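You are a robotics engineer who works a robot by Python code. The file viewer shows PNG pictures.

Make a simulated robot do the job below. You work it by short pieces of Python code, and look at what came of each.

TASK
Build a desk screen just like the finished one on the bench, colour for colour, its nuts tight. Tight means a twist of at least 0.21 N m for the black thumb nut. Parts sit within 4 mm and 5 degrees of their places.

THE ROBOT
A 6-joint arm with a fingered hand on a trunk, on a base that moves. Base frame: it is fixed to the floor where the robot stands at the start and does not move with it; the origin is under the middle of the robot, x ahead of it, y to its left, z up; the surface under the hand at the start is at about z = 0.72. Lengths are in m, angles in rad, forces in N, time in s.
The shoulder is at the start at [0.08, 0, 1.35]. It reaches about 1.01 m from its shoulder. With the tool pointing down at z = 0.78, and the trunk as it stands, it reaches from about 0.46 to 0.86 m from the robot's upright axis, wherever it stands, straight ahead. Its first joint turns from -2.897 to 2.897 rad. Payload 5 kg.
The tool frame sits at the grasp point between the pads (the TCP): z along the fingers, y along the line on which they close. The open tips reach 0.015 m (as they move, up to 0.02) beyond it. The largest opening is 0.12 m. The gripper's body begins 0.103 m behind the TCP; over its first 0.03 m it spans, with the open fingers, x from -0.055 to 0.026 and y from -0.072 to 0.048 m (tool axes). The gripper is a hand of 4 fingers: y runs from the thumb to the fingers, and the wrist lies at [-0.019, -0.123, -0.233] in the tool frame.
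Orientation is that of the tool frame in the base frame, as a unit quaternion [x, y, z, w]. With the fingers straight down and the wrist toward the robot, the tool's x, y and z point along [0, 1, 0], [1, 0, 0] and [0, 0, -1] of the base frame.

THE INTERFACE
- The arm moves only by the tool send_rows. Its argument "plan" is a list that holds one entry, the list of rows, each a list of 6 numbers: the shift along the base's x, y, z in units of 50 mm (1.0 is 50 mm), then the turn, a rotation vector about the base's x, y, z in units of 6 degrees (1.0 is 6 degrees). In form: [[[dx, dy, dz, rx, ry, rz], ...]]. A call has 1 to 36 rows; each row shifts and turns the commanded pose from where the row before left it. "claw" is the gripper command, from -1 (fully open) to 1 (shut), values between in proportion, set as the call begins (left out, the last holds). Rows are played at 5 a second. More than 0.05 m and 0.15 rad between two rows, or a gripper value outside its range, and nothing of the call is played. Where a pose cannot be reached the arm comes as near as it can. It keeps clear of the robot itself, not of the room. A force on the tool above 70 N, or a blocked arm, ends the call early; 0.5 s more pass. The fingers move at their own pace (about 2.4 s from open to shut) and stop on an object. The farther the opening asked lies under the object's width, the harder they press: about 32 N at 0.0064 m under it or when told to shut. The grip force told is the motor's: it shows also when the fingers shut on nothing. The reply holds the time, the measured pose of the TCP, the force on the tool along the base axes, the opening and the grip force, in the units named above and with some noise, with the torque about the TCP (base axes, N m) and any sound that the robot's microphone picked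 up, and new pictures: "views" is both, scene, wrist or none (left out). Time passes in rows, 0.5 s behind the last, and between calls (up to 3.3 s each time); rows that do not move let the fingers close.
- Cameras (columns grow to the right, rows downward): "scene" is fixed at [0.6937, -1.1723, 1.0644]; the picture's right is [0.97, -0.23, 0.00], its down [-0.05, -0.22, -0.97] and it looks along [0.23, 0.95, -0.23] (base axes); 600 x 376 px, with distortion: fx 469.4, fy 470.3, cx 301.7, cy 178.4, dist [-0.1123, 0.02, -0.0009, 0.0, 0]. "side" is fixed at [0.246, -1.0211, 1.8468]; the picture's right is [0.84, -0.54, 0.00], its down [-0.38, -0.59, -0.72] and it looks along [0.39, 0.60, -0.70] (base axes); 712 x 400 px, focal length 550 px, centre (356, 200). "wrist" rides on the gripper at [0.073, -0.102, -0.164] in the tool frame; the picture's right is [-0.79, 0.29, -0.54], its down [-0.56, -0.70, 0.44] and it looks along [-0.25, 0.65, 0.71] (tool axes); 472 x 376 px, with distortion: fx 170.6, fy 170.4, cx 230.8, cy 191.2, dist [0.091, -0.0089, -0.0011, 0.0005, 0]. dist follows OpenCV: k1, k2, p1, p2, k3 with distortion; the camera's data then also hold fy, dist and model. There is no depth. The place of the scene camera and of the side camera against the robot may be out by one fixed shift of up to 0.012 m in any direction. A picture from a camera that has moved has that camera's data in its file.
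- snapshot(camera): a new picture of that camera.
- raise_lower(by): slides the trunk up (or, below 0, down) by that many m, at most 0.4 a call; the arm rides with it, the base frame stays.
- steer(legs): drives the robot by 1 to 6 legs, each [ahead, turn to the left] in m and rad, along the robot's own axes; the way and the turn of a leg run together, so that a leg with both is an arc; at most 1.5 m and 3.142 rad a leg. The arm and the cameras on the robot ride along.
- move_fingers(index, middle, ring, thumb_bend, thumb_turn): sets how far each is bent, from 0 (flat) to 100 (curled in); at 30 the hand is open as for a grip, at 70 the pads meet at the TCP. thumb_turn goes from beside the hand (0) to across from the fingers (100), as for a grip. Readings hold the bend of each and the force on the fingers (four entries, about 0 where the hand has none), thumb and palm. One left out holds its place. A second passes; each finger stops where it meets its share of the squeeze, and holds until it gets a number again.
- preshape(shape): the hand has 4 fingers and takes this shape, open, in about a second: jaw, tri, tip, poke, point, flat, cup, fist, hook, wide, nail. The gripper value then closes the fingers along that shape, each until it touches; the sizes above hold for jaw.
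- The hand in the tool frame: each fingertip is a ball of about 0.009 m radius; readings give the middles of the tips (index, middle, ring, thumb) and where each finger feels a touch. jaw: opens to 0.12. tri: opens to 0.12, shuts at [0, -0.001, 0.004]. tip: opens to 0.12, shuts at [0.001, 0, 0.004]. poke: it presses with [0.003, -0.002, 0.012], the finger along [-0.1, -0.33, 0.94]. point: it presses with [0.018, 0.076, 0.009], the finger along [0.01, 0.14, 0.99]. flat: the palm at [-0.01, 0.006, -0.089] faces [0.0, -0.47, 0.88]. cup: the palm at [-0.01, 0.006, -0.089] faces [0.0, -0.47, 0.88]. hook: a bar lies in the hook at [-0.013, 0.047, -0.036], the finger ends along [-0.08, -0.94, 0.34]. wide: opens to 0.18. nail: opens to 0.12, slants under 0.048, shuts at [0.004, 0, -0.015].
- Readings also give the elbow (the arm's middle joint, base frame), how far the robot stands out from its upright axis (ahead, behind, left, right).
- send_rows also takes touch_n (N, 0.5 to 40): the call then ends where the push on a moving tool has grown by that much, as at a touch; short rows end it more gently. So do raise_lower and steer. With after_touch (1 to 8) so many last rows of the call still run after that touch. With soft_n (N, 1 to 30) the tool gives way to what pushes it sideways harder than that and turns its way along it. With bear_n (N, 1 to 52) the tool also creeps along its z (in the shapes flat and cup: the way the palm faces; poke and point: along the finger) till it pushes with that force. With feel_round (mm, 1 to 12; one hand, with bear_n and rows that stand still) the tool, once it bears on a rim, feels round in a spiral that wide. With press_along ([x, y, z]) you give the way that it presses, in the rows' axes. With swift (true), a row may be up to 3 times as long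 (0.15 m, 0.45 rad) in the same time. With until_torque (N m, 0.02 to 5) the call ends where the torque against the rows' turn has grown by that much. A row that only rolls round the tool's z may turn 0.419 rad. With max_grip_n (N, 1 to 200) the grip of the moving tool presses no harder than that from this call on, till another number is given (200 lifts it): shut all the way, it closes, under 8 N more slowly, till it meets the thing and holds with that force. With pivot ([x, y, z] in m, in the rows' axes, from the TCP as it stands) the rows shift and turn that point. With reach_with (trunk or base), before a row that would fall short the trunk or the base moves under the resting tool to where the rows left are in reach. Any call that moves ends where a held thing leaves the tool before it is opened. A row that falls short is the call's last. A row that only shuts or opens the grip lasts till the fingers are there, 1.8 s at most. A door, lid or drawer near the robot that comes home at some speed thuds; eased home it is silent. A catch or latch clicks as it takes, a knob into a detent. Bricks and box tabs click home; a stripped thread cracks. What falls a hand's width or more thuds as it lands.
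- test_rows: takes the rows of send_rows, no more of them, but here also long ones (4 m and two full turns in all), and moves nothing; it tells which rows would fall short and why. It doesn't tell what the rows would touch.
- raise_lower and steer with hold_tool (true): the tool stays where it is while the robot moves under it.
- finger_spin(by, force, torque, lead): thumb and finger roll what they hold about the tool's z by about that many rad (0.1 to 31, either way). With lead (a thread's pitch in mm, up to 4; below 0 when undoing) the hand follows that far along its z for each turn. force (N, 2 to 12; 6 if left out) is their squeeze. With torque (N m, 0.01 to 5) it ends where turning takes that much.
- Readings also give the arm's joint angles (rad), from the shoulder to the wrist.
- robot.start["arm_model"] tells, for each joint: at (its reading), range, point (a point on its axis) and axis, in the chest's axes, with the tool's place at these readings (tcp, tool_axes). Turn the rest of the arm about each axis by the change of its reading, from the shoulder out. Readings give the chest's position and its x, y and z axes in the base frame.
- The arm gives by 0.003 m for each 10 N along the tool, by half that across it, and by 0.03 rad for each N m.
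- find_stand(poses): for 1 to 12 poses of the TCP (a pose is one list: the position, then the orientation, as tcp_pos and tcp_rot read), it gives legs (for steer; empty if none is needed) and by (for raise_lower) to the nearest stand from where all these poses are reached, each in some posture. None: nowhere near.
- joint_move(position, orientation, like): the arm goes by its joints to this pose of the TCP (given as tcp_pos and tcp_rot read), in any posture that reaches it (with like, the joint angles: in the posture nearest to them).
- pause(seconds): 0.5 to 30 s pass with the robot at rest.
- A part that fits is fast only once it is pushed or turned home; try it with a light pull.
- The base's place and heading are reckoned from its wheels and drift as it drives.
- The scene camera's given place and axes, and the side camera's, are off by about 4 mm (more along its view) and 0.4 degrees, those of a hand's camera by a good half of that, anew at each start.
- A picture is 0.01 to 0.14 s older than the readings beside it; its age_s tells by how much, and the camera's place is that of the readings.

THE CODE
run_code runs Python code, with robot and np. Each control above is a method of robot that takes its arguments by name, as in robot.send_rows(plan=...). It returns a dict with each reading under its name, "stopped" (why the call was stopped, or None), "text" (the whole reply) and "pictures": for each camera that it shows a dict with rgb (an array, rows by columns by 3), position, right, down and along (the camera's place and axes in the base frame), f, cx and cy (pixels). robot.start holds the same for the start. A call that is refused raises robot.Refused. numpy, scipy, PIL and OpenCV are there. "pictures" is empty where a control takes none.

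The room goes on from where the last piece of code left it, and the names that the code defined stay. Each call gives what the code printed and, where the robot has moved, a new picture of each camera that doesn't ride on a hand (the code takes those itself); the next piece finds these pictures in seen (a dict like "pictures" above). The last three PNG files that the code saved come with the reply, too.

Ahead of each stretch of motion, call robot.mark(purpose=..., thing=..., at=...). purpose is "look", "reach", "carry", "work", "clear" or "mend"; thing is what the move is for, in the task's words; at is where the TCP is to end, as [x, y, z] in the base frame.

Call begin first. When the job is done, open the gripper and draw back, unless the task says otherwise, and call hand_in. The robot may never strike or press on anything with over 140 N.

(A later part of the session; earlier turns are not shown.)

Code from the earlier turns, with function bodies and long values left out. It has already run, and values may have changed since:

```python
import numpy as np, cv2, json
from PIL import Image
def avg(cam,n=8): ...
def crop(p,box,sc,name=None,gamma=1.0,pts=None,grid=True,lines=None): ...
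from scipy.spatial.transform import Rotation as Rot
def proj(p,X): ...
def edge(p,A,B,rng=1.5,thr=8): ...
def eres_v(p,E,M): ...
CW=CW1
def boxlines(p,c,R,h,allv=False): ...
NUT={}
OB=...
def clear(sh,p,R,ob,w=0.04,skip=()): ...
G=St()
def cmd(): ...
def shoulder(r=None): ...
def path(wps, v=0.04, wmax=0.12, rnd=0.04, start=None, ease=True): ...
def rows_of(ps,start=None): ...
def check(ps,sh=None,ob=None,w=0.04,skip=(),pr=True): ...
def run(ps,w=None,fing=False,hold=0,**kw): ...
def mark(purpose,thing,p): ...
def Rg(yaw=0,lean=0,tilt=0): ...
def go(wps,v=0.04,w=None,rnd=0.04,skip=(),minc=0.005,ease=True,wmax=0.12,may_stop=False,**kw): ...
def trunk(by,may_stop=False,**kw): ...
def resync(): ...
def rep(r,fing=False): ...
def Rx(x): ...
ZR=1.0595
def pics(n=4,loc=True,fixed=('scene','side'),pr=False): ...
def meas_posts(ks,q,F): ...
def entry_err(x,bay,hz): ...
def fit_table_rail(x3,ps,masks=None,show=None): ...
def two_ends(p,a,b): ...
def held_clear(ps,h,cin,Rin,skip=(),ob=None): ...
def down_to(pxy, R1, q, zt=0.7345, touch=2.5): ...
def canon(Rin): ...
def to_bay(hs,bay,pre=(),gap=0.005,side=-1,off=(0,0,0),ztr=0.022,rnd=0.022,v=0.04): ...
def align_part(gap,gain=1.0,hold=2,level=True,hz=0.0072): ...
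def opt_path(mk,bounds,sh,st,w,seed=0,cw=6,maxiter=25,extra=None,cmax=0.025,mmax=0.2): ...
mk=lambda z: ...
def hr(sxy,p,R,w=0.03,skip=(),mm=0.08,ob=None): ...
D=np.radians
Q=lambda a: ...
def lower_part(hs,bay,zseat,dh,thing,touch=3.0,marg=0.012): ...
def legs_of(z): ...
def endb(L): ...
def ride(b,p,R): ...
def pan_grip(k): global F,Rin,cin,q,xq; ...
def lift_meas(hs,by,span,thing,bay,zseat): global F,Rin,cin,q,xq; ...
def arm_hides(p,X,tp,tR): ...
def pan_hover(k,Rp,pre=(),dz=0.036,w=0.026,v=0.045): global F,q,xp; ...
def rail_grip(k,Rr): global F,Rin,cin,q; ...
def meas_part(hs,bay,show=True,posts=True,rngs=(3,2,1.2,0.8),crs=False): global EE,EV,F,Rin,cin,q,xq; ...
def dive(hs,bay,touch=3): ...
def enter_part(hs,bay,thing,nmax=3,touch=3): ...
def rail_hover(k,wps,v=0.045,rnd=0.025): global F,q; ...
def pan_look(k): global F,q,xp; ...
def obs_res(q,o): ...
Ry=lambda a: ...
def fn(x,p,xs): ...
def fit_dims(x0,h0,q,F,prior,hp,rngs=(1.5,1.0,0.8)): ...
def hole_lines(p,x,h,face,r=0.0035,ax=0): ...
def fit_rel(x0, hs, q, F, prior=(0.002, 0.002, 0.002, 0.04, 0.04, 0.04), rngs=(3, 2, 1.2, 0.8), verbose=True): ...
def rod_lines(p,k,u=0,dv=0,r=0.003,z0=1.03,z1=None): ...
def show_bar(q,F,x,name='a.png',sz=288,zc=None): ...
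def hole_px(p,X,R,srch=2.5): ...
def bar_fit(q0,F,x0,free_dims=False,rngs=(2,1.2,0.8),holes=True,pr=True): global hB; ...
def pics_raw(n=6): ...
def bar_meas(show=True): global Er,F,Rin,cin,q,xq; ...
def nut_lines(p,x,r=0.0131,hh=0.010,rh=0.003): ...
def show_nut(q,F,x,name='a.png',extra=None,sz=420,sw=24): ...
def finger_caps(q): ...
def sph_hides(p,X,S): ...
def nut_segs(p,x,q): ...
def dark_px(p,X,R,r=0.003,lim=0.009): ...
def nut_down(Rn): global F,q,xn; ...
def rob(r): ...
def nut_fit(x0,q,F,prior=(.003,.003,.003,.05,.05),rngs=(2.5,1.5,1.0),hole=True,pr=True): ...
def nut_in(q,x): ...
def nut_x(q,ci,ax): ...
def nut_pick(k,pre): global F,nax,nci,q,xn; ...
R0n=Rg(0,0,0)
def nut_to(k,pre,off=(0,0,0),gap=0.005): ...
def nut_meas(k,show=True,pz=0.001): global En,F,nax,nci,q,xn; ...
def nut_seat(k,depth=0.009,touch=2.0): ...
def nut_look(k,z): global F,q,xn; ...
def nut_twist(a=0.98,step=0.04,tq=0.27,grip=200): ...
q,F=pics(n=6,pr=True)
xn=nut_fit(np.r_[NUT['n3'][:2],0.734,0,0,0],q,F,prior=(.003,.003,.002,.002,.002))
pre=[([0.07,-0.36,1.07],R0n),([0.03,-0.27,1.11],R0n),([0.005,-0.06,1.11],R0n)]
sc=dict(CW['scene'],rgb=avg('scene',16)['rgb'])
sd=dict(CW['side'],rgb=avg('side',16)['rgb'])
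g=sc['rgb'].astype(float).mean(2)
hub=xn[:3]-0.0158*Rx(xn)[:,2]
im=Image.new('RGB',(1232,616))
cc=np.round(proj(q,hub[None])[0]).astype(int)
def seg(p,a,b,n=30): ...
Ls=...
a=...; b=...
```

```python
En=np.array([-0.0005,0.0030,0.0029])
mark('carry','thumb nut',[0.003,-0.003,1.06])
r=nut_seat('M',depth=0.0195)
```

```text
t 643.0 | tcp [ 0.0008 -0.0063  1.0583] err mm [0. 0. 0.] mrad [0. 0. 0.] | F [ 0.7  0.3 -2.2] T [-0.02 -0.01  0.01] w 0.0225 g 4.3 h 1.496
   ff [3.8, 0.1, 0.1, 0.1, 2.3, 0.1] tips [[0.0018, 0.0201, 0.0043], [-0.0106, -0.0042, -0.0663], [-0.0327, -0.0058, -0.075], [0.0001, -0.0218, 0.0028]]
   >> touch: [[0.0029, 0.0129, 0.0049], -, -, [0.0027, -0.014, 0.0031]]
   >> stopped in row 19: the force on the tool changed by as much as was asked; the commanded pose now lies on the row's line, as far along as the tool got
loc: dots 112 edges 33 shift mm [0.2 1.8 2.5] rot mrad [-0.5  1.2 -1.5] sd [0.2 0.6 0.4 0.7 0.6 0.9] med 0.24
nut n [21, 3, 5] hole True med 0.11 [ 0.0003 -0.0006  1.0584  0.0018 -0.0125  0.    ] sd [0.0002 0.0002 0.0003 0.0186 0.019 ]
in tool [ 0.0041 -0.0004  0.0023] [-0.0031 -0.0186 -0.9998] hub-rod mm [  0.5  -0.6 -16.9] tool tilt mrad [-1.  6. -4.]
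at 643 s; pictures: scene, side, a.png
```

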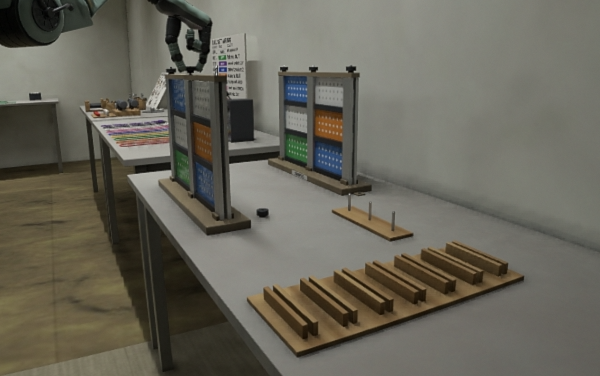

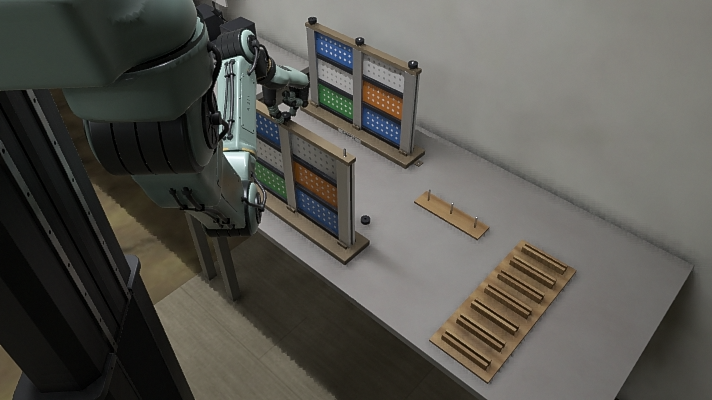

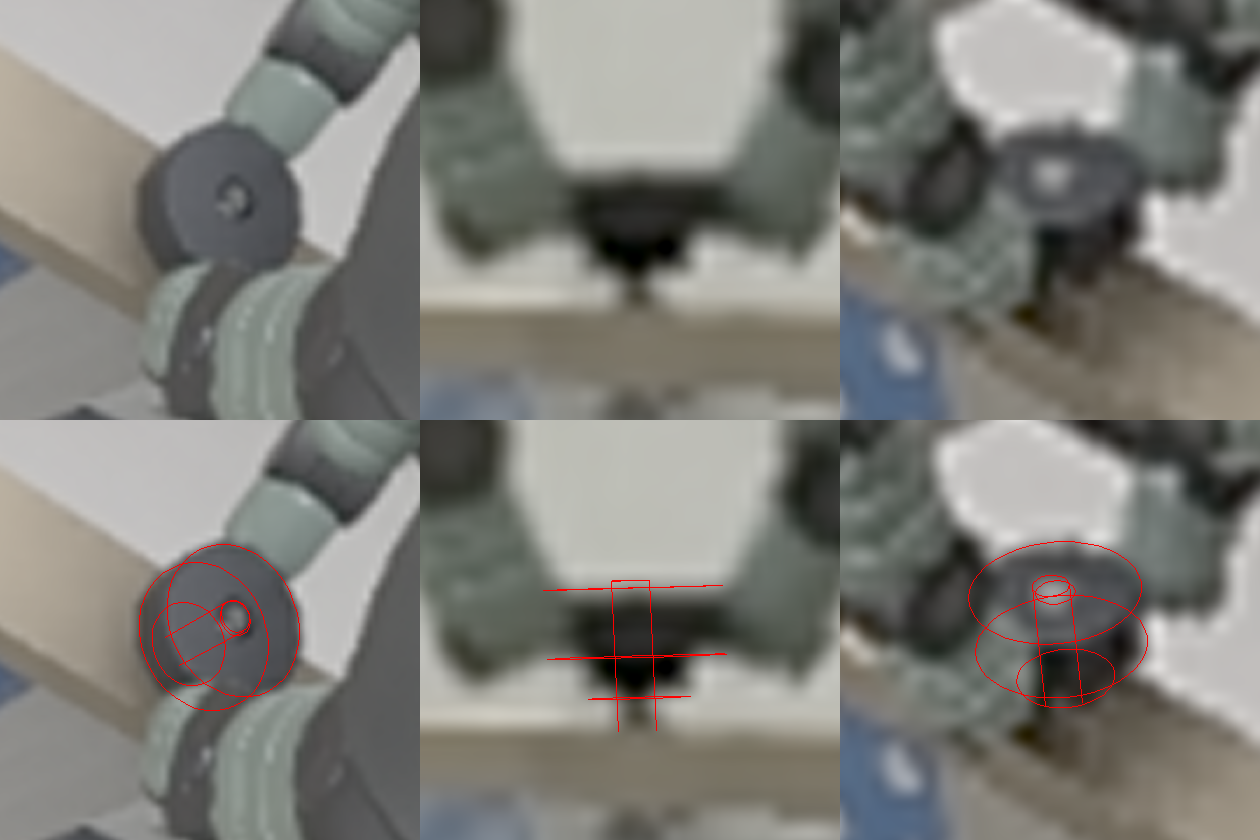

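```python
def nut_centre(k,yaw,zt,w=0.034,gain=1.0,off=(0,0,0),tgt=(0.0007,-0.001)):
    c,R=cmd(); Rn=Rg(yaw)
    want=np.r_[xn[:2]-(Rn@[tgt[0],tgt[1],0])[:2],zt]; d=(want-q['tp'])*gain+np.array(off)
    Q=Rot.from_matrix(Rn@q['tR'].T).as_rotvec(); print('shift mm',np.round(d*1e3,1),'turn',Q)
    n=max(3,int(np.ceil(np.linalg.norm(Q)/0.12))+1); fs=np.r_[0,np.linspace(0,1,n)[1:]]
    return run([(c+d*f,Rot.from_rotvec(Q*f).as_matrix()@R) for f in fs],w=w,hold=1,fing=True)
mark('work','thumb nut',[0,0,1.054])
nut_centre('M',D(12),1.0568,off=(0,-0.0005,0))
nut_look('M',1.0584); print(q['tp'])
```

```text
shift mm [ 0.7  3.2 -3.9] turn [ 0.0019 -0.0059  0.2135]
t 645.3 | tcp [ 0.0022 -0.0031  1.0584] err mm [0.7 0.1 4. ] mrad [-3.6 -4.3 -3. ] | F [-0.3  0.5  0.5] T [-0.01 -0.01  0.02] w 0.036 g 0.0 h 1.496
   ff [0.1, 0.0, 0.0, 0.1, 0.1, 0.1] tips [[0.0006, 0.0259, 0.0053], [-0.0124, -0.0043, -0.0568], [-0.0334, -0.0079, -0.0647], [-0.0002, -0.0269, 0.0029]]
loc: dots 92 edges 26 shift mm [-0.9  1.5 -1.7] rot mrad [ 0.8 -0.4 -0.4] sd [0.2 0.4 0.3 0.8 0.6 0.5] med 0.25
nut n [28, 3, 8] hole False med 0.11 [ 0.0003 -0.      1.0581 -0.0026  0.0005  0.    ] sd [0.0002 0.0001 0.0002 0.0088 0.0083]
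top 1.0581492049450905 [ 0.0016 -0.0007 -0.0015] yaw [-0.0026 -0.0055  0.2075]
[ 0.0013 -0.0015  1.0567]
at 645 s; pictures: scene, side, a.png
```

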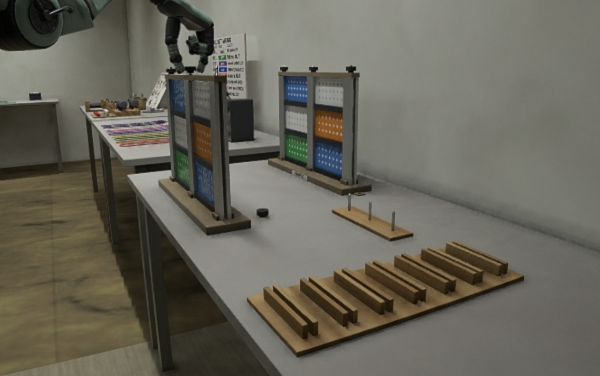

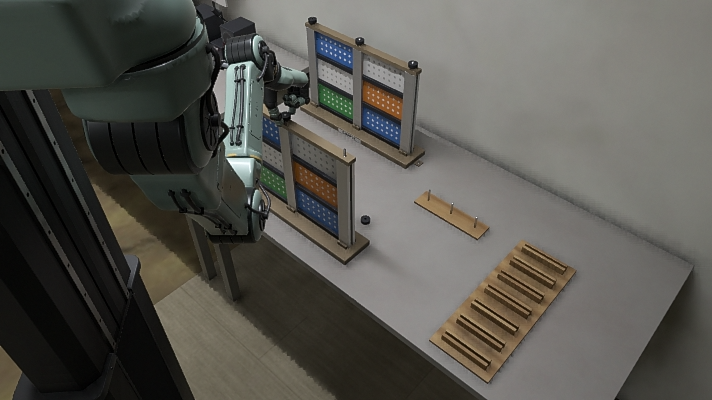

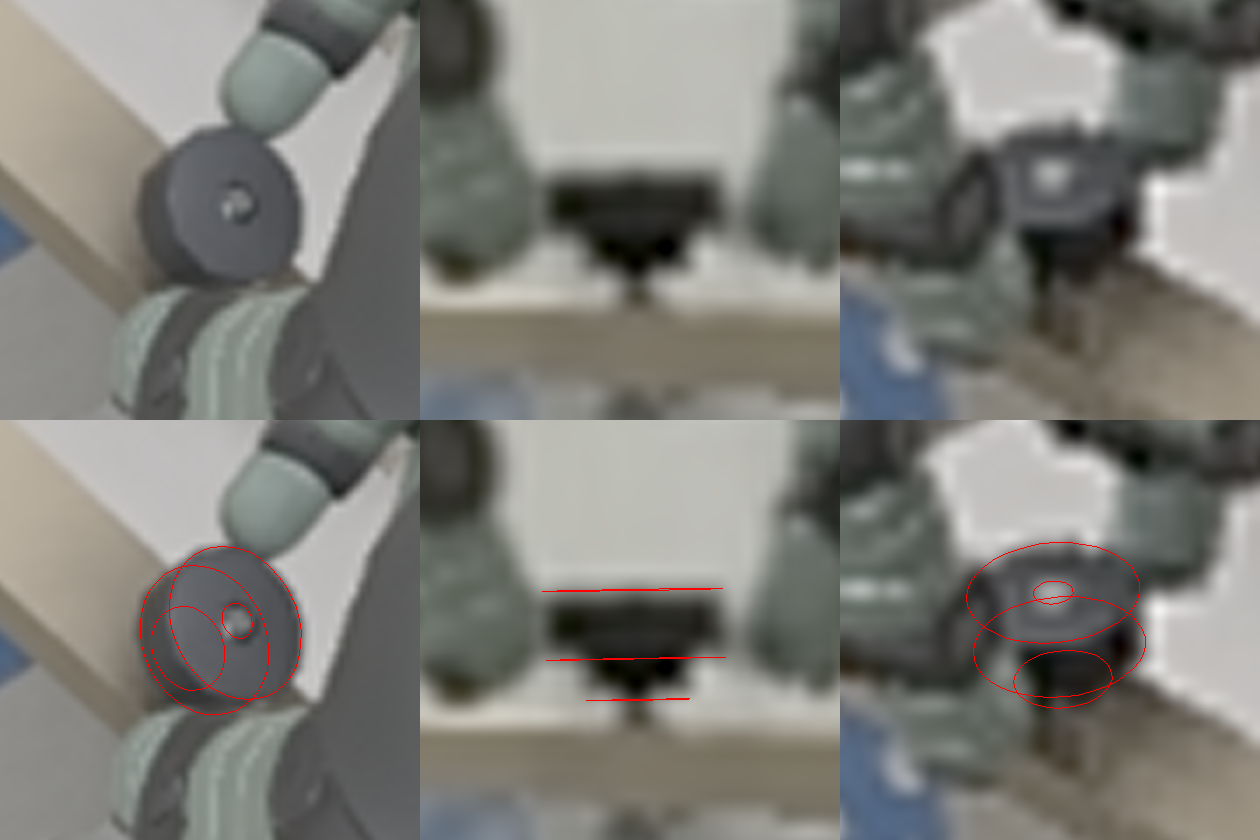

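```python
r=robot.finger_spin(by=12.0,force=6,lead=1.25); G.r=r; resync(); rep(r,True)
nut_look('M',1.056); print(q['tp'])
```

```text
t 683.9 | tcp [ 0.0008 -0.0022  1.0553] err mm [0. 0. 0.] mrad [0. 0. 0.] | F [-0.3 -0.1  0.2] T [-0.   -0.01 -0.02] w 0.0203 g 0.1 h 1.496
   ff [0.0, 0.0, 0.0, 0.0, 0.0, 0.0] tips [[0.011, 0.0219, 0.0043], [-0.0104, -0.0039, -0.0604], [-0.033, -0.0072, -0.0706], [-0.0107, -0.0234, 0.0041]]
   >> fingers rolled: 12.043
   >> strokes: 18
loc: dots 92 edges 28 shift mm [ 0.6  1.  -0.9] rot mrad [-1.6 -0.3 -1.3] sd [0.2 0.4 0.3 0.7 0.6 0.5] med 0.23
nut n [29, 1, 5] hole False med 0.13 [-0.0001 -0.0001  1.0557  0.0021 -0.0019  0.    ] sd [0.0003 0.0001 0.0004 0.009  0.0085]
top 1.0557343915809543 [ 0.0017 -0.0012 -0.0012] yaw [-0.002  -0.0053  0.2068]
[ 0.0015 -0.0015  1.0545]
at 684 s; pictures: scene, side, a.png
```

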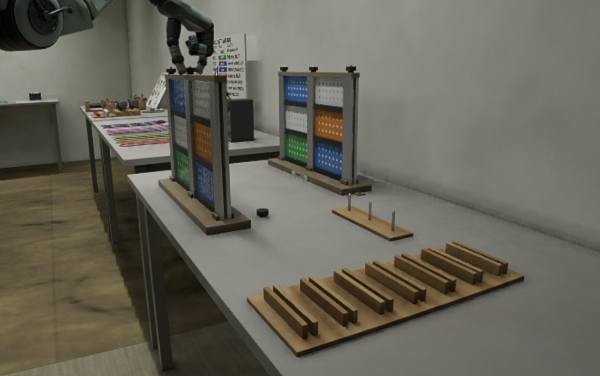

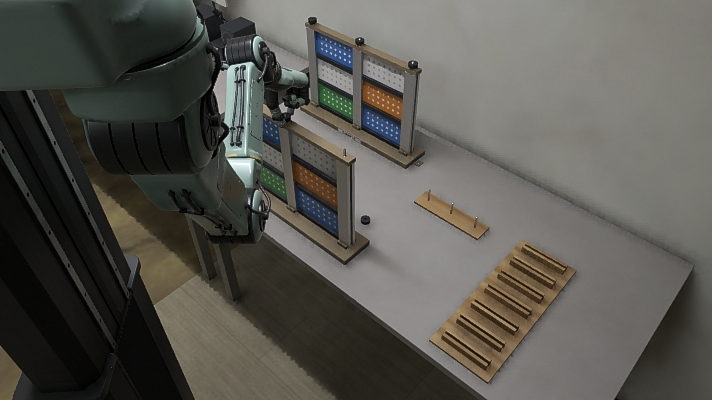

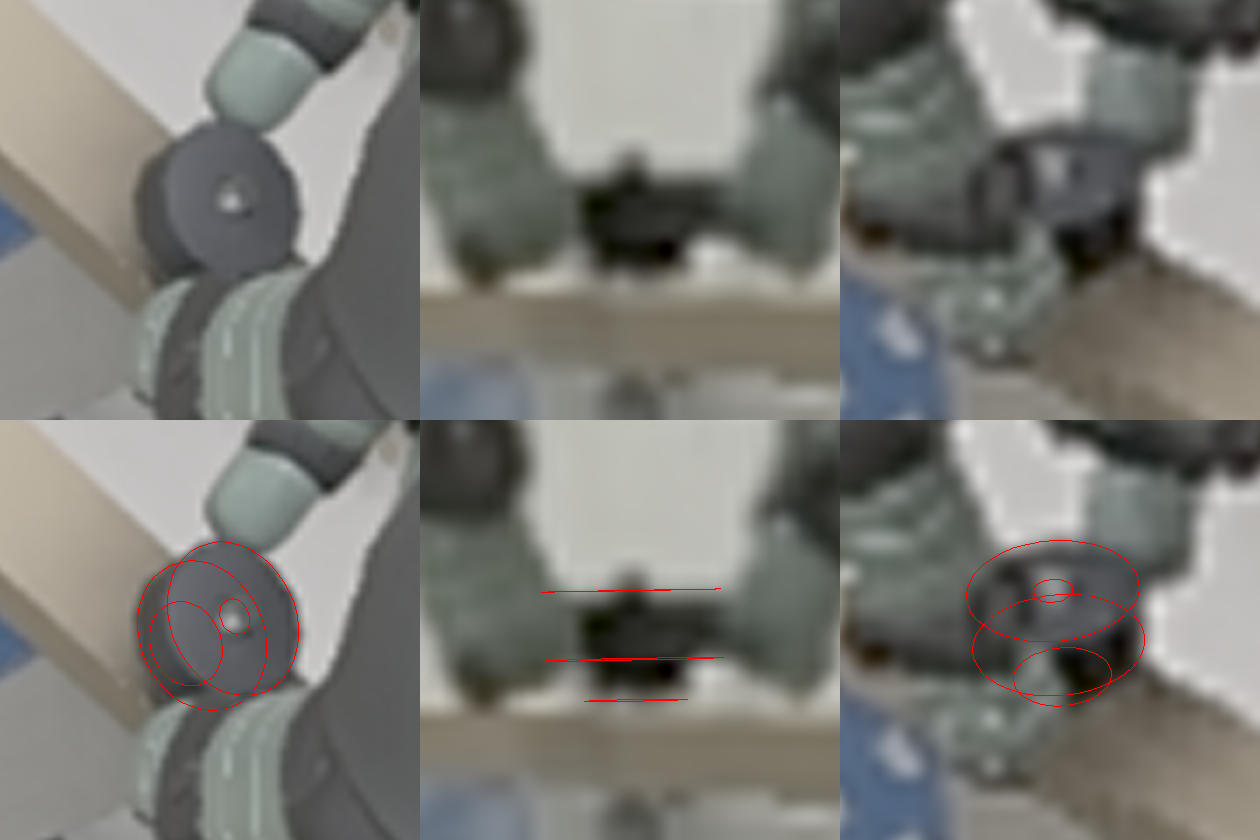

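```python
r=robot.finger_spin(by=14.0,force=8,torque=0.07,lead=1.1); G.r=r; resync(); rep(r,True)
nut_look('M',1.054); print(q['tp'])
```

```text
t 703.1 | tcp [ 0.001  -0.0024  1.054 ] err mm [0. 0. 0.] mrad [0. 0. 0.] | F [-0.4 -0.3  0.2] T [ 0.01  0.01 -0.01] w 0.0336 g 0.1 h 1.496
   ff [0.0, 0.0, 0.0, 0.1, 0.1, 0.1] tips [[0.0011, 0.0233, 0.0042], [-0.0104, -0.0039, -0.0604], [-0.0323, -0.0069, -0.069], [-0.0012, -0.0266, 0.0033]]
   >> fingers rolled: 5.725
   >> strokes: 8
   >> stopped: the twist at the wrist rose to the torque asked for
loc: dots 92 edges 28 shift mm [-0.1  1.2 -0.3] rot mrad [-0.6 -0.5 -0.8] sd [0.2 0.4 0.3 0.7 0.5 0.5] med 0.23
nut n [28, 3, 6] hole False med 0.14 [ 0.0004  0.0001  1.0542 -0.0024  0.0017  0.    ] sd [0.0002 0.0001 0.0003 0.0089 0.0082]
top 1.0541876157201093 [ 0.0015 -0.0002 -0.0003] yaw [-0.0014 -0.0052  0.2097]
[ 0.0009 -0.0014  1.0538]
at 703 s; pictures: scene, side, a.png
```

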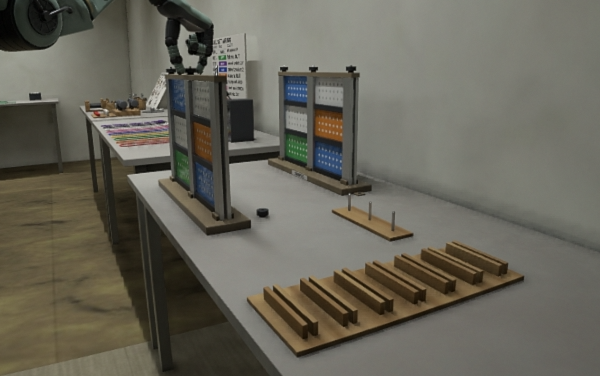

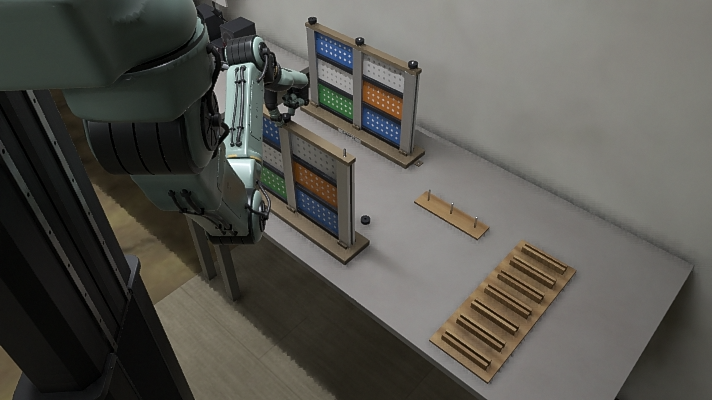

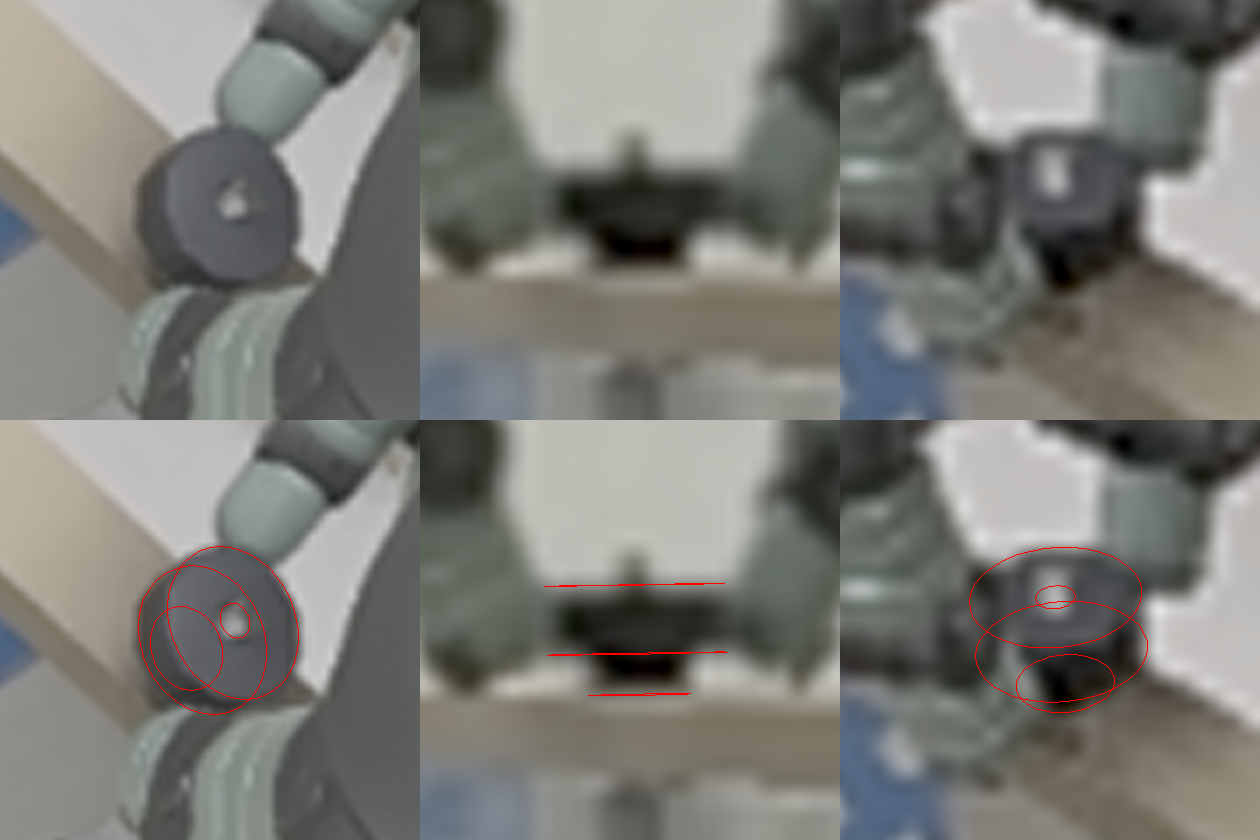

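```python
r=nut_twist(a=0.78,step=0.03,tq=0.25)
```

```text
t 705.2 | tcp [ 0.0002 -0.0022  1.0547] err mm [-0.8  0.2  0.7] mrad [-1.1 -1.7 -1.6] | F [-0.5 -0.8  0. ] T [-0.   -0.01 -0.05] w 0.0185 g 32.1 h 1.496
   ff [29.2, 0.1, 0.0, 0.0, 31.1, 0.1] tips [[0.0019, 0.0175, 0.0047], [-0.0112, -0.0037, -0.0681], [-0.0326, -0.0056, -0.0768], [-0.0003, -0.0203, 0.003]]
   >> touch: [[0.0024, 0.0121, 0.0046], -, -, [-0.0008, -0.0144, 0.003]]
t 713.8 | tcp [-0.0008 -0.0028  1.0534] err mm [0. 0. 0.] mrad [0. 0. 0.] | F [-3.2 -2.3 -0.3] T [-0.02 -0.02  0.28] w 0.0175 g 31.9 h 1.496
   ff [29.1, 0.1, 0.0, 0.0, 30.2, 0.0] tips [[0.0019, 0.0175, 0.0047], [-0.0115, -0.0035, -0.0697], [-0.0334, -0.0049, -0.078], [0.0027, -0.02, 0.0033]]
   >> touch: [[0.0016, 0.0135, 0.0043], -, -, [0.0031, -0.0128, 0.0032]]
   >> stopped in row 27: the torque grew by the amount asked; the commanded pose is now the measured one
turned -0.7585438388308979 torque 0.2799944325812929 before -0.05000265062907229
at 714 s; pictures: scene, side
```

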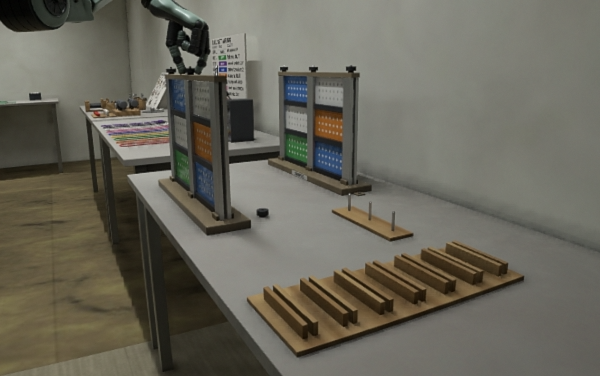

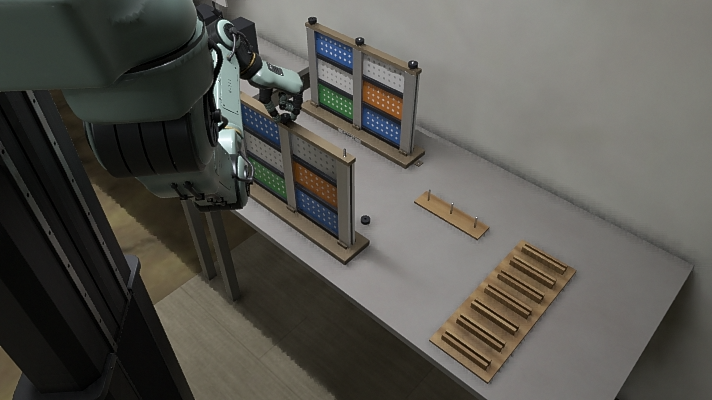

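```python
sc=dict(CW['scene'],rgb=avg('scene',8)['rgb']); sd=dict(CW['side'],rgb=avg('side',8)['rgb'])
sh=shoulder(); print(sh)
pg=np.r_[NUT['n1'][:2],0.735]
for h in (1.15,1.2,1.25,1.3,1.35,1.4,1.45,1.496):
    out=[]
    for yaw in (50,60,65,70,75,80,85,90,100):
        c=clear(np.r_[sh[:2],h],pg,Rg(D(yaw)),OB,0.04); out.append('%d:%.3f/%.2f %s'%(yaw,c[0],c[1],c[2]))
    print(h,' | '.join(out))
```

```text
[-0.4934 -0.3927  1.4958]
1.15 50:-0.018/0.40 pR/4 | 60:-0.013/0.36 pR/4 | 65:-0.003/0.34 pR/4 | 70:0.006/0.31 pR/4 | 75:0.015/0.28 pR/4 | 80:0.023/0.26 pR/4 | 85:0.031/0.23 pR/4 | 90:0.040/0.20 pR/4 | 100:0.044/0.15 pR/31
1.2 50:-0.018/0.52 pR/4 | 60:-0.013/0.47 pR/4 | 65:-0.003/0.44 pR/4 | 70:0.006/0.41 pR/4 | 75:0.015/0.39 pR/4 | 80:0.023/0.36 pR/4 | 85:0.031/0.33 pR/4 | 90:0.040/0.30 pR/4 | 100:0.044/0.24 pR/31
1.25 50:-0.018/0.49 pR/4 | 60:-0.013/0.46 pR/4 | 65:-0.003/0.45 pR/4 | 70:0.006/0.43 pR/4 | 75:0.015/0.41 pR/4 | 80:0.023/0.39 pR/4 | 85:0.031/0.36 pR/4 | 90:0.040/0.34 pR/4 | 100:0.044/0.28 pR/31
1.3 50:-0.018/0.45 pR/4 | 60:-0.013/0.41 pR/4 | 65:-0.003/0.40 pR/4 | 70:0.006/0.38 pR/4 | 75:0.015/0.35 pR/4 | 80:0.023/0.33 pR/4 | 85:0.031/0.30 pR/4 | 90:0.040/0.28 pR/4 | 100:0.044/0.21 pR/31
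1.35 50:-0.018/0.39 pR/4 | 60:-0.013/0.35 pR/4 | 65:-0.003/0.33 pR/4 | 70:0.006/0.31 pR/4 | 75:0.015/0.28 pR/4 | 80:0.023/0.25 pR/4 | 85:0.031/0.22 pR/4 | 90:0.040/0.18 pR/4 | 100:-1.000/-1.00 far
1.4 50:-0.018/0.31 pR/4 | 60:-0.013/0.27 pR/4 | 65:-0.003/0.24 pR/4 | 70:0.006/0.21 pR/4 | 75:0.015/0.18 pR/4 | 80:0.023/0.13 pR/4 | 85:-1.000/-1.00 far | 90:-1.000/-1.00 far | 100:-1.000/-1.00 far
1.45 50:-0.018/0.20 pR/4 | 60:-0.013/0.13 pR/4 | 65:-1.000/-1.00 far | 70:-1.000/-1.00 far | 75:-1.000/-1.00 far | 80:-1.000/-1.00 far | 85:-1.000/-1.00 far | 90:-1.000/-1.00 far | 100:-1.000/-1.00 far
1.496 50:-1.000/-1.00 far | 60:-1.000/-1.00 far | 65:-1.000/-1.00 far | 70:-1.000/-1.00 far | 75:-1.000/-1.00 far | 80:-1.000/-1.00 far | 85:-1.000/-1.00 far | 90:-1.000/-1.00 far | 100:-1.000/-1.00 far
at 714 s; pictures: none, as the robot has not moved
```

```python
OB['nutL']=(np.array([0,0.2,1.046]),np.array([.014,.014,.008])); OB['nutM']=(np.array([0,0,1.046]),np.array([.014,.014,.008]))
c,R=cmd(); Rn=Rg(D(82)); DH=0.18
pa=pg+[0,0,0.027+DH]
wps=[(c+[0,0,0.03],R),([0.05,-0.06,1.115],Rg(D(10))),([0.10,-0.16,1.09],Rg(D(65))),(pa+[0.002,0,0.06],Rn),(pa,Rn)]
ps=path(wps,0.04,0.135,0.025); print(len(ps))
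for p,R_ in ps: 
    cc=clear(sh,p,R_,OB,0.04); print(np.round(p,3),round(np.degrees(Rot.from_matrix(R_@R0n.T).as_rotvec()[2])),'%.3f %.2f %s'%cc)
for d in np.arange(0,DH+0.001,0.02):
    print(round(d,2),'%.3f %.2f %s'%clear(sh-[0,0,d],pa-[0,0,d],Rn,OB,0.04))
print('%.3f %.2f %s'%clear(sh-[0,0,DH],pg,Rn,OB,0.04))
t=robot.test_rows(plan=[rows_of(ps)]); print(t['text'])
```

```text
19
[-0.001 -0.003  1.07 ] -31 0.033 0.15 nutM/17
[ 0.005 -0.01   1.087] -26 0.046 0.16 rodM/17
[ 0.015 -0.02   1.093] -19 0.050 0.21 rodM/17
[ 0.024 -0.031  1.099] -11 0.057 0.25 rodM/17
[ 0.033 -0.041  1.104] -4 0.068 0.29 rodM/17
[ 0.042 -0.051  1.11 ] 4 0.079 0.32 nutM/17
[ 0.051 -0.063  1.113] 11 0.090 0.35 top/17
[ 0.058 -0.076  1.111] 19 0.088 0.37 top/17
[ 0.065 -0.09   1.108] 26 0.086 0.39 top/17
[ 0.072 -0.103  1.104] 34 0.086 0.40 top/17
[ 0.078 -0.117  1.101] 41 0.086 0.40 top/17
[ 0.085 -0.131  1.097] 49 0.087 0.38 rodR/17
[ 0.092 -0.144  1.094] 56 0.086 0.36 rodR/17
[ 0.099 -0.157  1.087] 64 0.086 0.34 rodR/17
[ 0.102 -0.166  1.058] 71 0.080 0.36 top/17
[ 0.105 -0.172  1.019] 78 0.075 0.39 top/17
[ 0.106 -0.175  0.981] 82 0.072 0.38 top/16
[ 0.105 -0.175  0.954] 82 0.065 0.35 rodR/4
[ 0.104 -0.175  0.942] 82 0.058 0.33 rodR/4
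0.0 0.058 0.33 rodR/4
0.02 0.043 0.33 top/4
0.04 0.030 0.33 top/4
0.06 0.023 0.33 top/4
0.08 0.022 0.33 top/4
0.1 0.026 0.33 pR/4
0.12 0.026 0.33 pR/4
0.14 0.026 0.33 pR/4
0.16 0.026 0.33 pR/4
0.18 0.026 0.33 pR/4
0.026 0.30 pR/4
every row is in reach
fingertips at the last pose, as now bent (base frame): [[0.839, -0.121, 0.939], [0.854, -0.14, 1.014], [0.877, -0.139, 1.022], [0.842, -0.159, 0.941]]
at 714 s; pictures: scene, side
```

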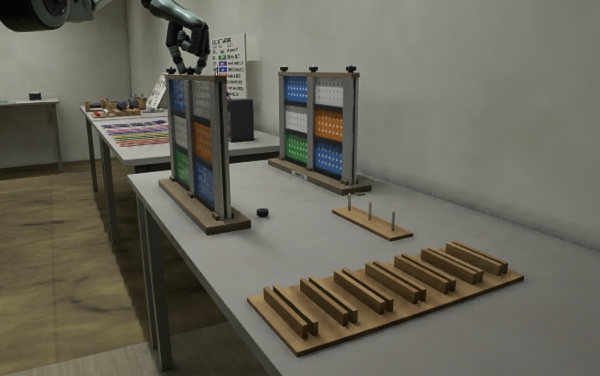

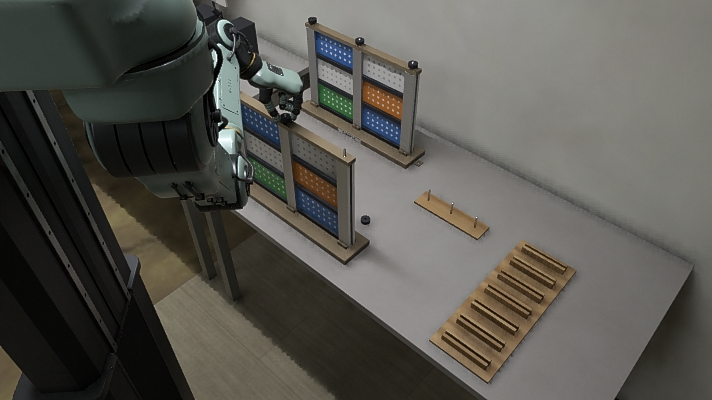

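```python
Rn=Rg(D(88)); DH=0.21
pa=pg+[0,0,0.027+DH]
wps=[(c+[0,0,0.03],R),([0.05,-0.06,1.115],Rg(D(12))),([0.10,-0.16,1.095],Rg(D(70))),(pa+[0.002,0,0.05],Rn),(pa,Rn)]
ps=path(wps,0.04,0.135,0.025); check(ps)
print([ '%.3f %.2f %s'%clear(sh-[0,0,d],pa-[0,0,d],Rn,OB,0.04) for d in np.arange(0,DH+0.001,0.03)], clear(sh-[0,0,DH],pg,Rn,OB,0.04))
mark('clear','thumb nut',c+[0,0,0.03])
r=run([],w=0.04,hold=1,max_grip_n=10,fing=True)
assert r['gripper_width']>0.034
mark('reach','thumb nut',pg)
go(wps,v=0.04,wmax=0.135,rnd=0.025,w=0.04)
q,F=pics(n=6,pr=True); print(q['tp'])
xn=nut_fit(np.r_[NUT['n1'][:2],0.734,0,0,0],q,F,prior=(.003,.003,.001,.002,.002)); show_nut(q,F,xn)
crop(q,(0,0,472,376),2,'b.png',gamma=0.7)
```

```text
rows 20 clear 0.032 nutM/17 at row 0; joint margin 0.15 at row 0
['0.068 0.34 top/14', '0.062 0.34 top/14', '0.045 0.34 top/4', '0.033 0.34 top/4', '0.034 0.34 top/4', '0.037 0.34 pR/4', '0.037 0.34 pR/4', '0.037 0.34 pR/4'] (np.float64(0.03656299112427739), np.float64(0.3069141530469249), 'pR/4')
t 715.5 | tcp [ 0.0003 -0.002   1.0534] err mm [1.1 0.8 0. ] mrad [ 1.4  2.3 -8. ] | F [-0.9 -0.7 -0.1] T [-0.04 -0.01  0.01] w 0.0386 g 0.1 h 1.496
   ff [0.1, 0.0, 0.0, 0.0, 0.0, 0.1] tips [[0.0002, 0.0288, 0.0044], [-0.0113, -0.0044, -0.0571], [-0.0325, -0.0095, -0.0653], [0.0008, -0.029, 0.0034]]
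rows 20 clear 0.032 nutM/17 at row 0; joint margin 0.15 at row 0
t 719.9 | tcp [ 0.1078 -0.1758  0.9713] err mm [ 3.5 -0.5 -0.7] mrad [-7.   0.8 -7.6] | F [-0.3  0.6 -0.4] T [ 0.04 -0.02 -0.02] w 0.0386 g 0.0 h 1.496
loc: dots 8 edges 38 shift mm [ 0.  -1.3  0.4] rot mrad [0.6 3.2 1.1] sd [0.4 0.3 0.6 1.  1.1 0.8] med 0.82
[ 0.1072 -0.1769  0.9715]
nut n [30, 13, 14] hole True med 0.14 [ 0.1043 -0.1768  0.7338 -0.0002  0.0001  0.    ] sd [0.0002 0.0002 0.0003 0.002  0.002 ]
at 720 s; pictures: scene, side, a.png, b.png
```

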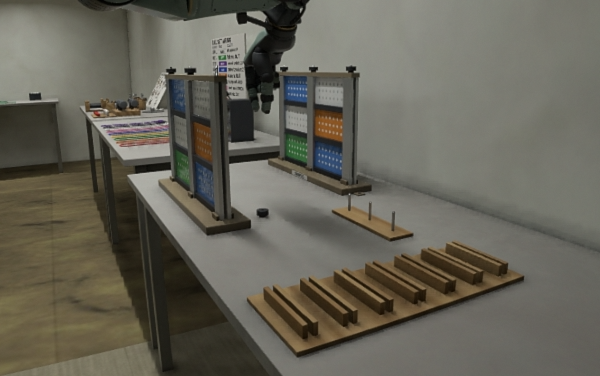

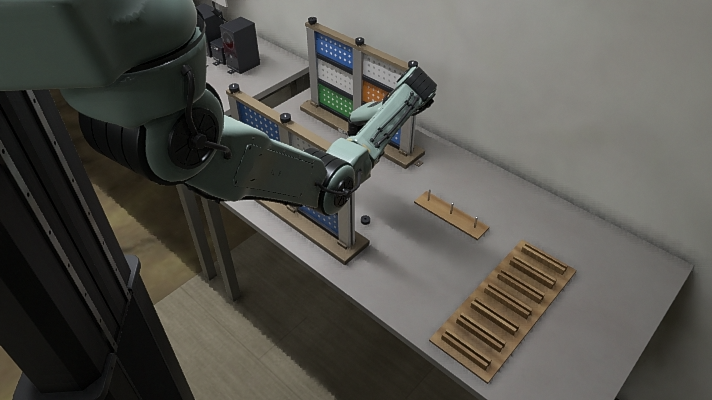

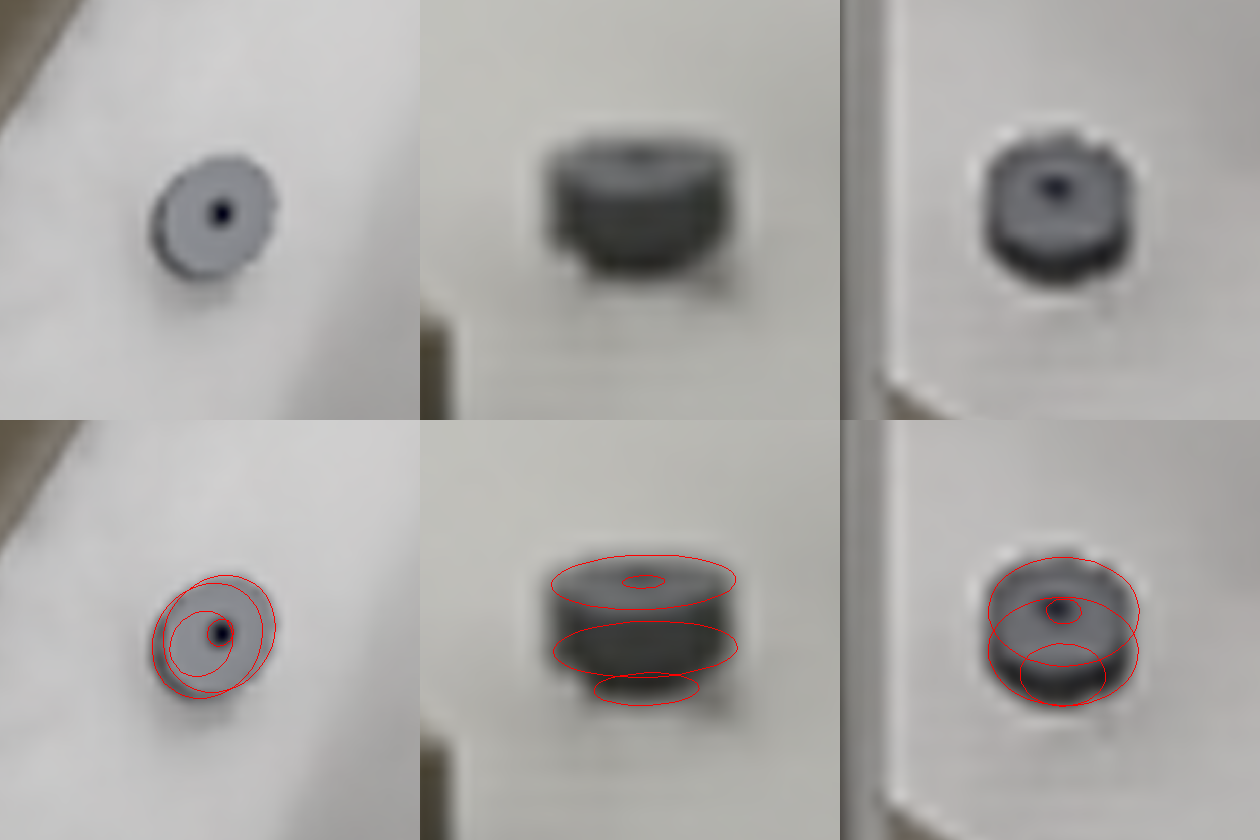

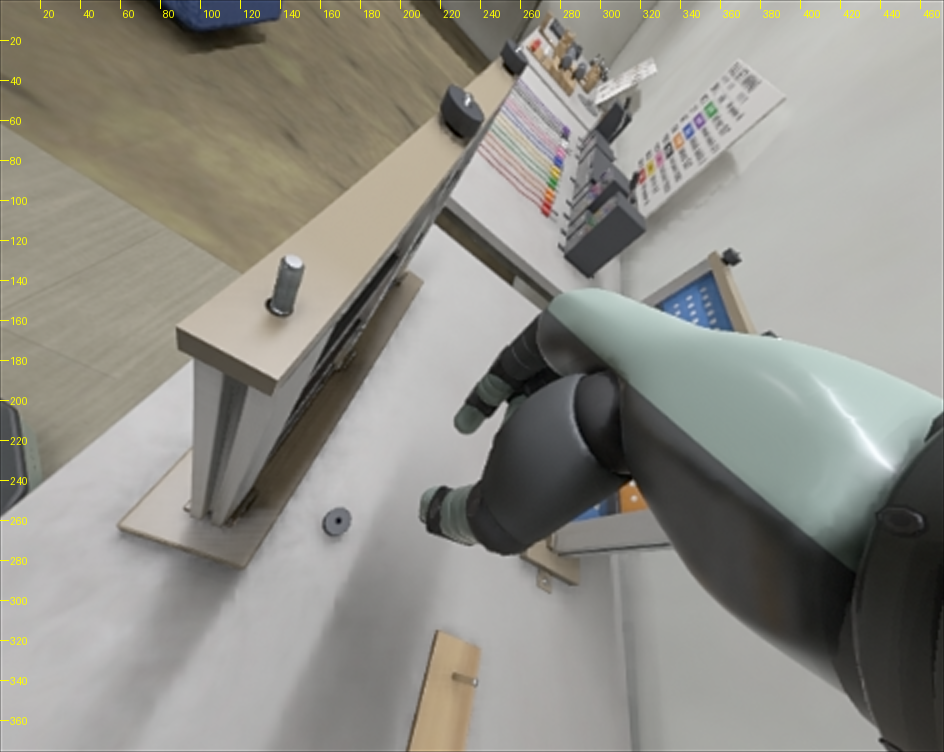

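```python
qR=q
trunk(-DH)
q,F=pics(n=6,loc=False)
xn=nut_fit(np.r_[xn[:2],0.734,0,0,0],q,{},prior=(.004,.004,.0003,.002,.002)); show_nut(q,F,xn); print(q['tp'])
crop(q,(0,0,472,376),2,'b.png',gamma=0.7)
```

```text
t 722.9 | tcp [ 0.1081 -0.1753  0.763 ] err mm [ 3.7 -0.1  1. ] mrad [-7.7 -0.8 -8.7] | F [ 0.6 -0.8 -0. ] T [0.01 0.01 0.02] w 0.0386 g 0.1 h 1.289
nut n [26] hole True med 0.1 [ 0.1057 -0.176   0.734  -0.0001  0.0001  0.    ] sd [0.0002 0.0002 0.0003 0.002  0.002 ]
[ 0.1081 -0.1753  0.763 ]
at 723 s; pictures: scene, side, a.png, b.png
```

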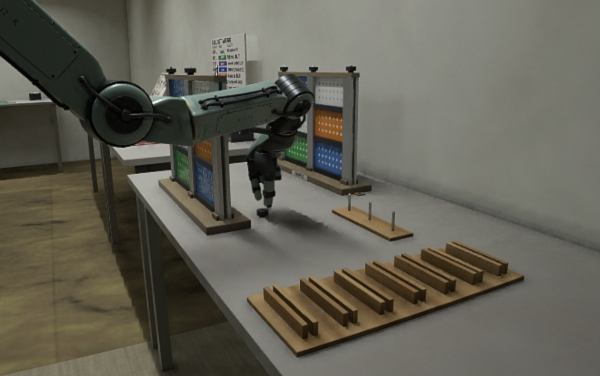

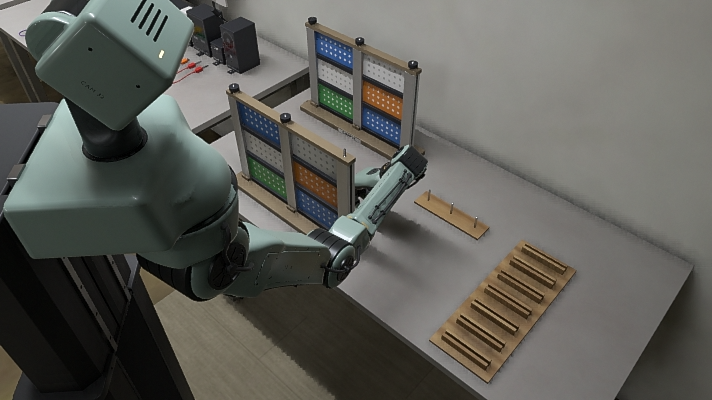

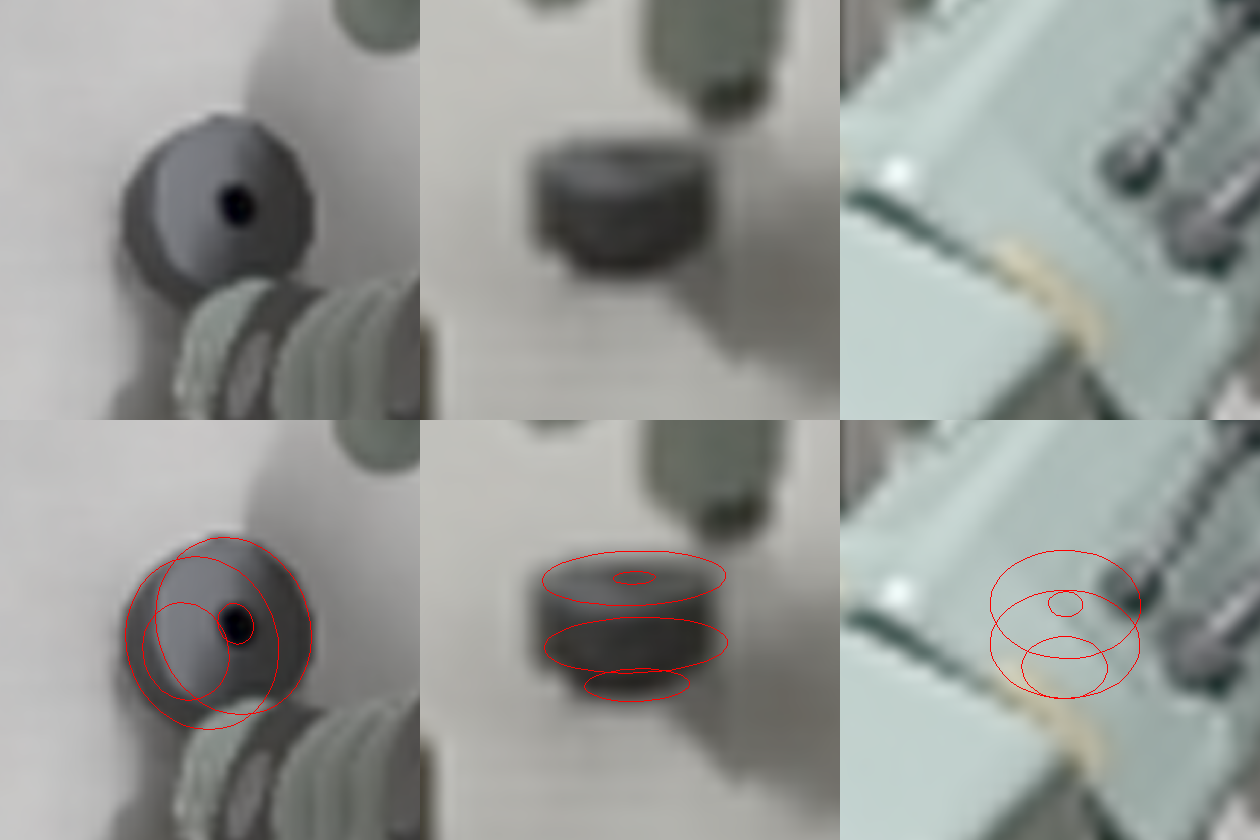

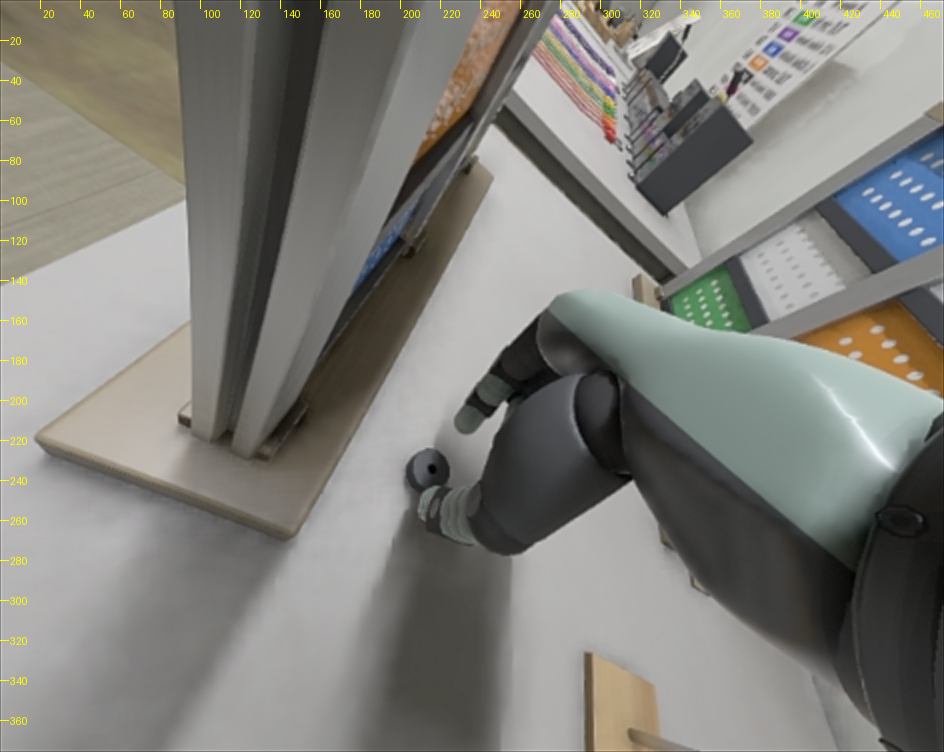

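```python
r,ci=nut_down(Rn)
```

```text
t 725.7 | tcp [ 0.1069 -0.1749  0.7331] err mm [0. 0. 0.] mrad [0. 0. 0.] | F [0.5 0.2 0. ] T [ 0.06 -0.01 -0.02] w 0.0386 g 0.0 h 1.289
   ff [0.6, 0.0, 0.0, 0.1, 0.1, 0.0] tips [[0.0002, 0.0288, 0.0044], [-0.0108, -0.0047, -0.0564], [-0.0325, -0.0095, -0.0653], [-0.0006, -0.03, 0.0038]]
   >> touch: [[0.0039, 0.0319, 0.0161], -, -, -]
   >> stopped in row 11: the force on the tool changed by as much as was asked; the commanded pose now lies on the row's line, as far along as the tool got
nut n [28] hole True med 0.13 [ 0.1062 -0.1756  0.7326 -0.      0.0002  0.    ] sd [0.0002 0.0002 0.0003 0.002  0.002 ]
in tool [ 0.0006 -0.0007  0.0005] [ 0.1069 -0.1749  0.7331] tilt [ 0.0004 -0.0042 -0.0004]
at 726 s; pictures: scene, side, a.png
```

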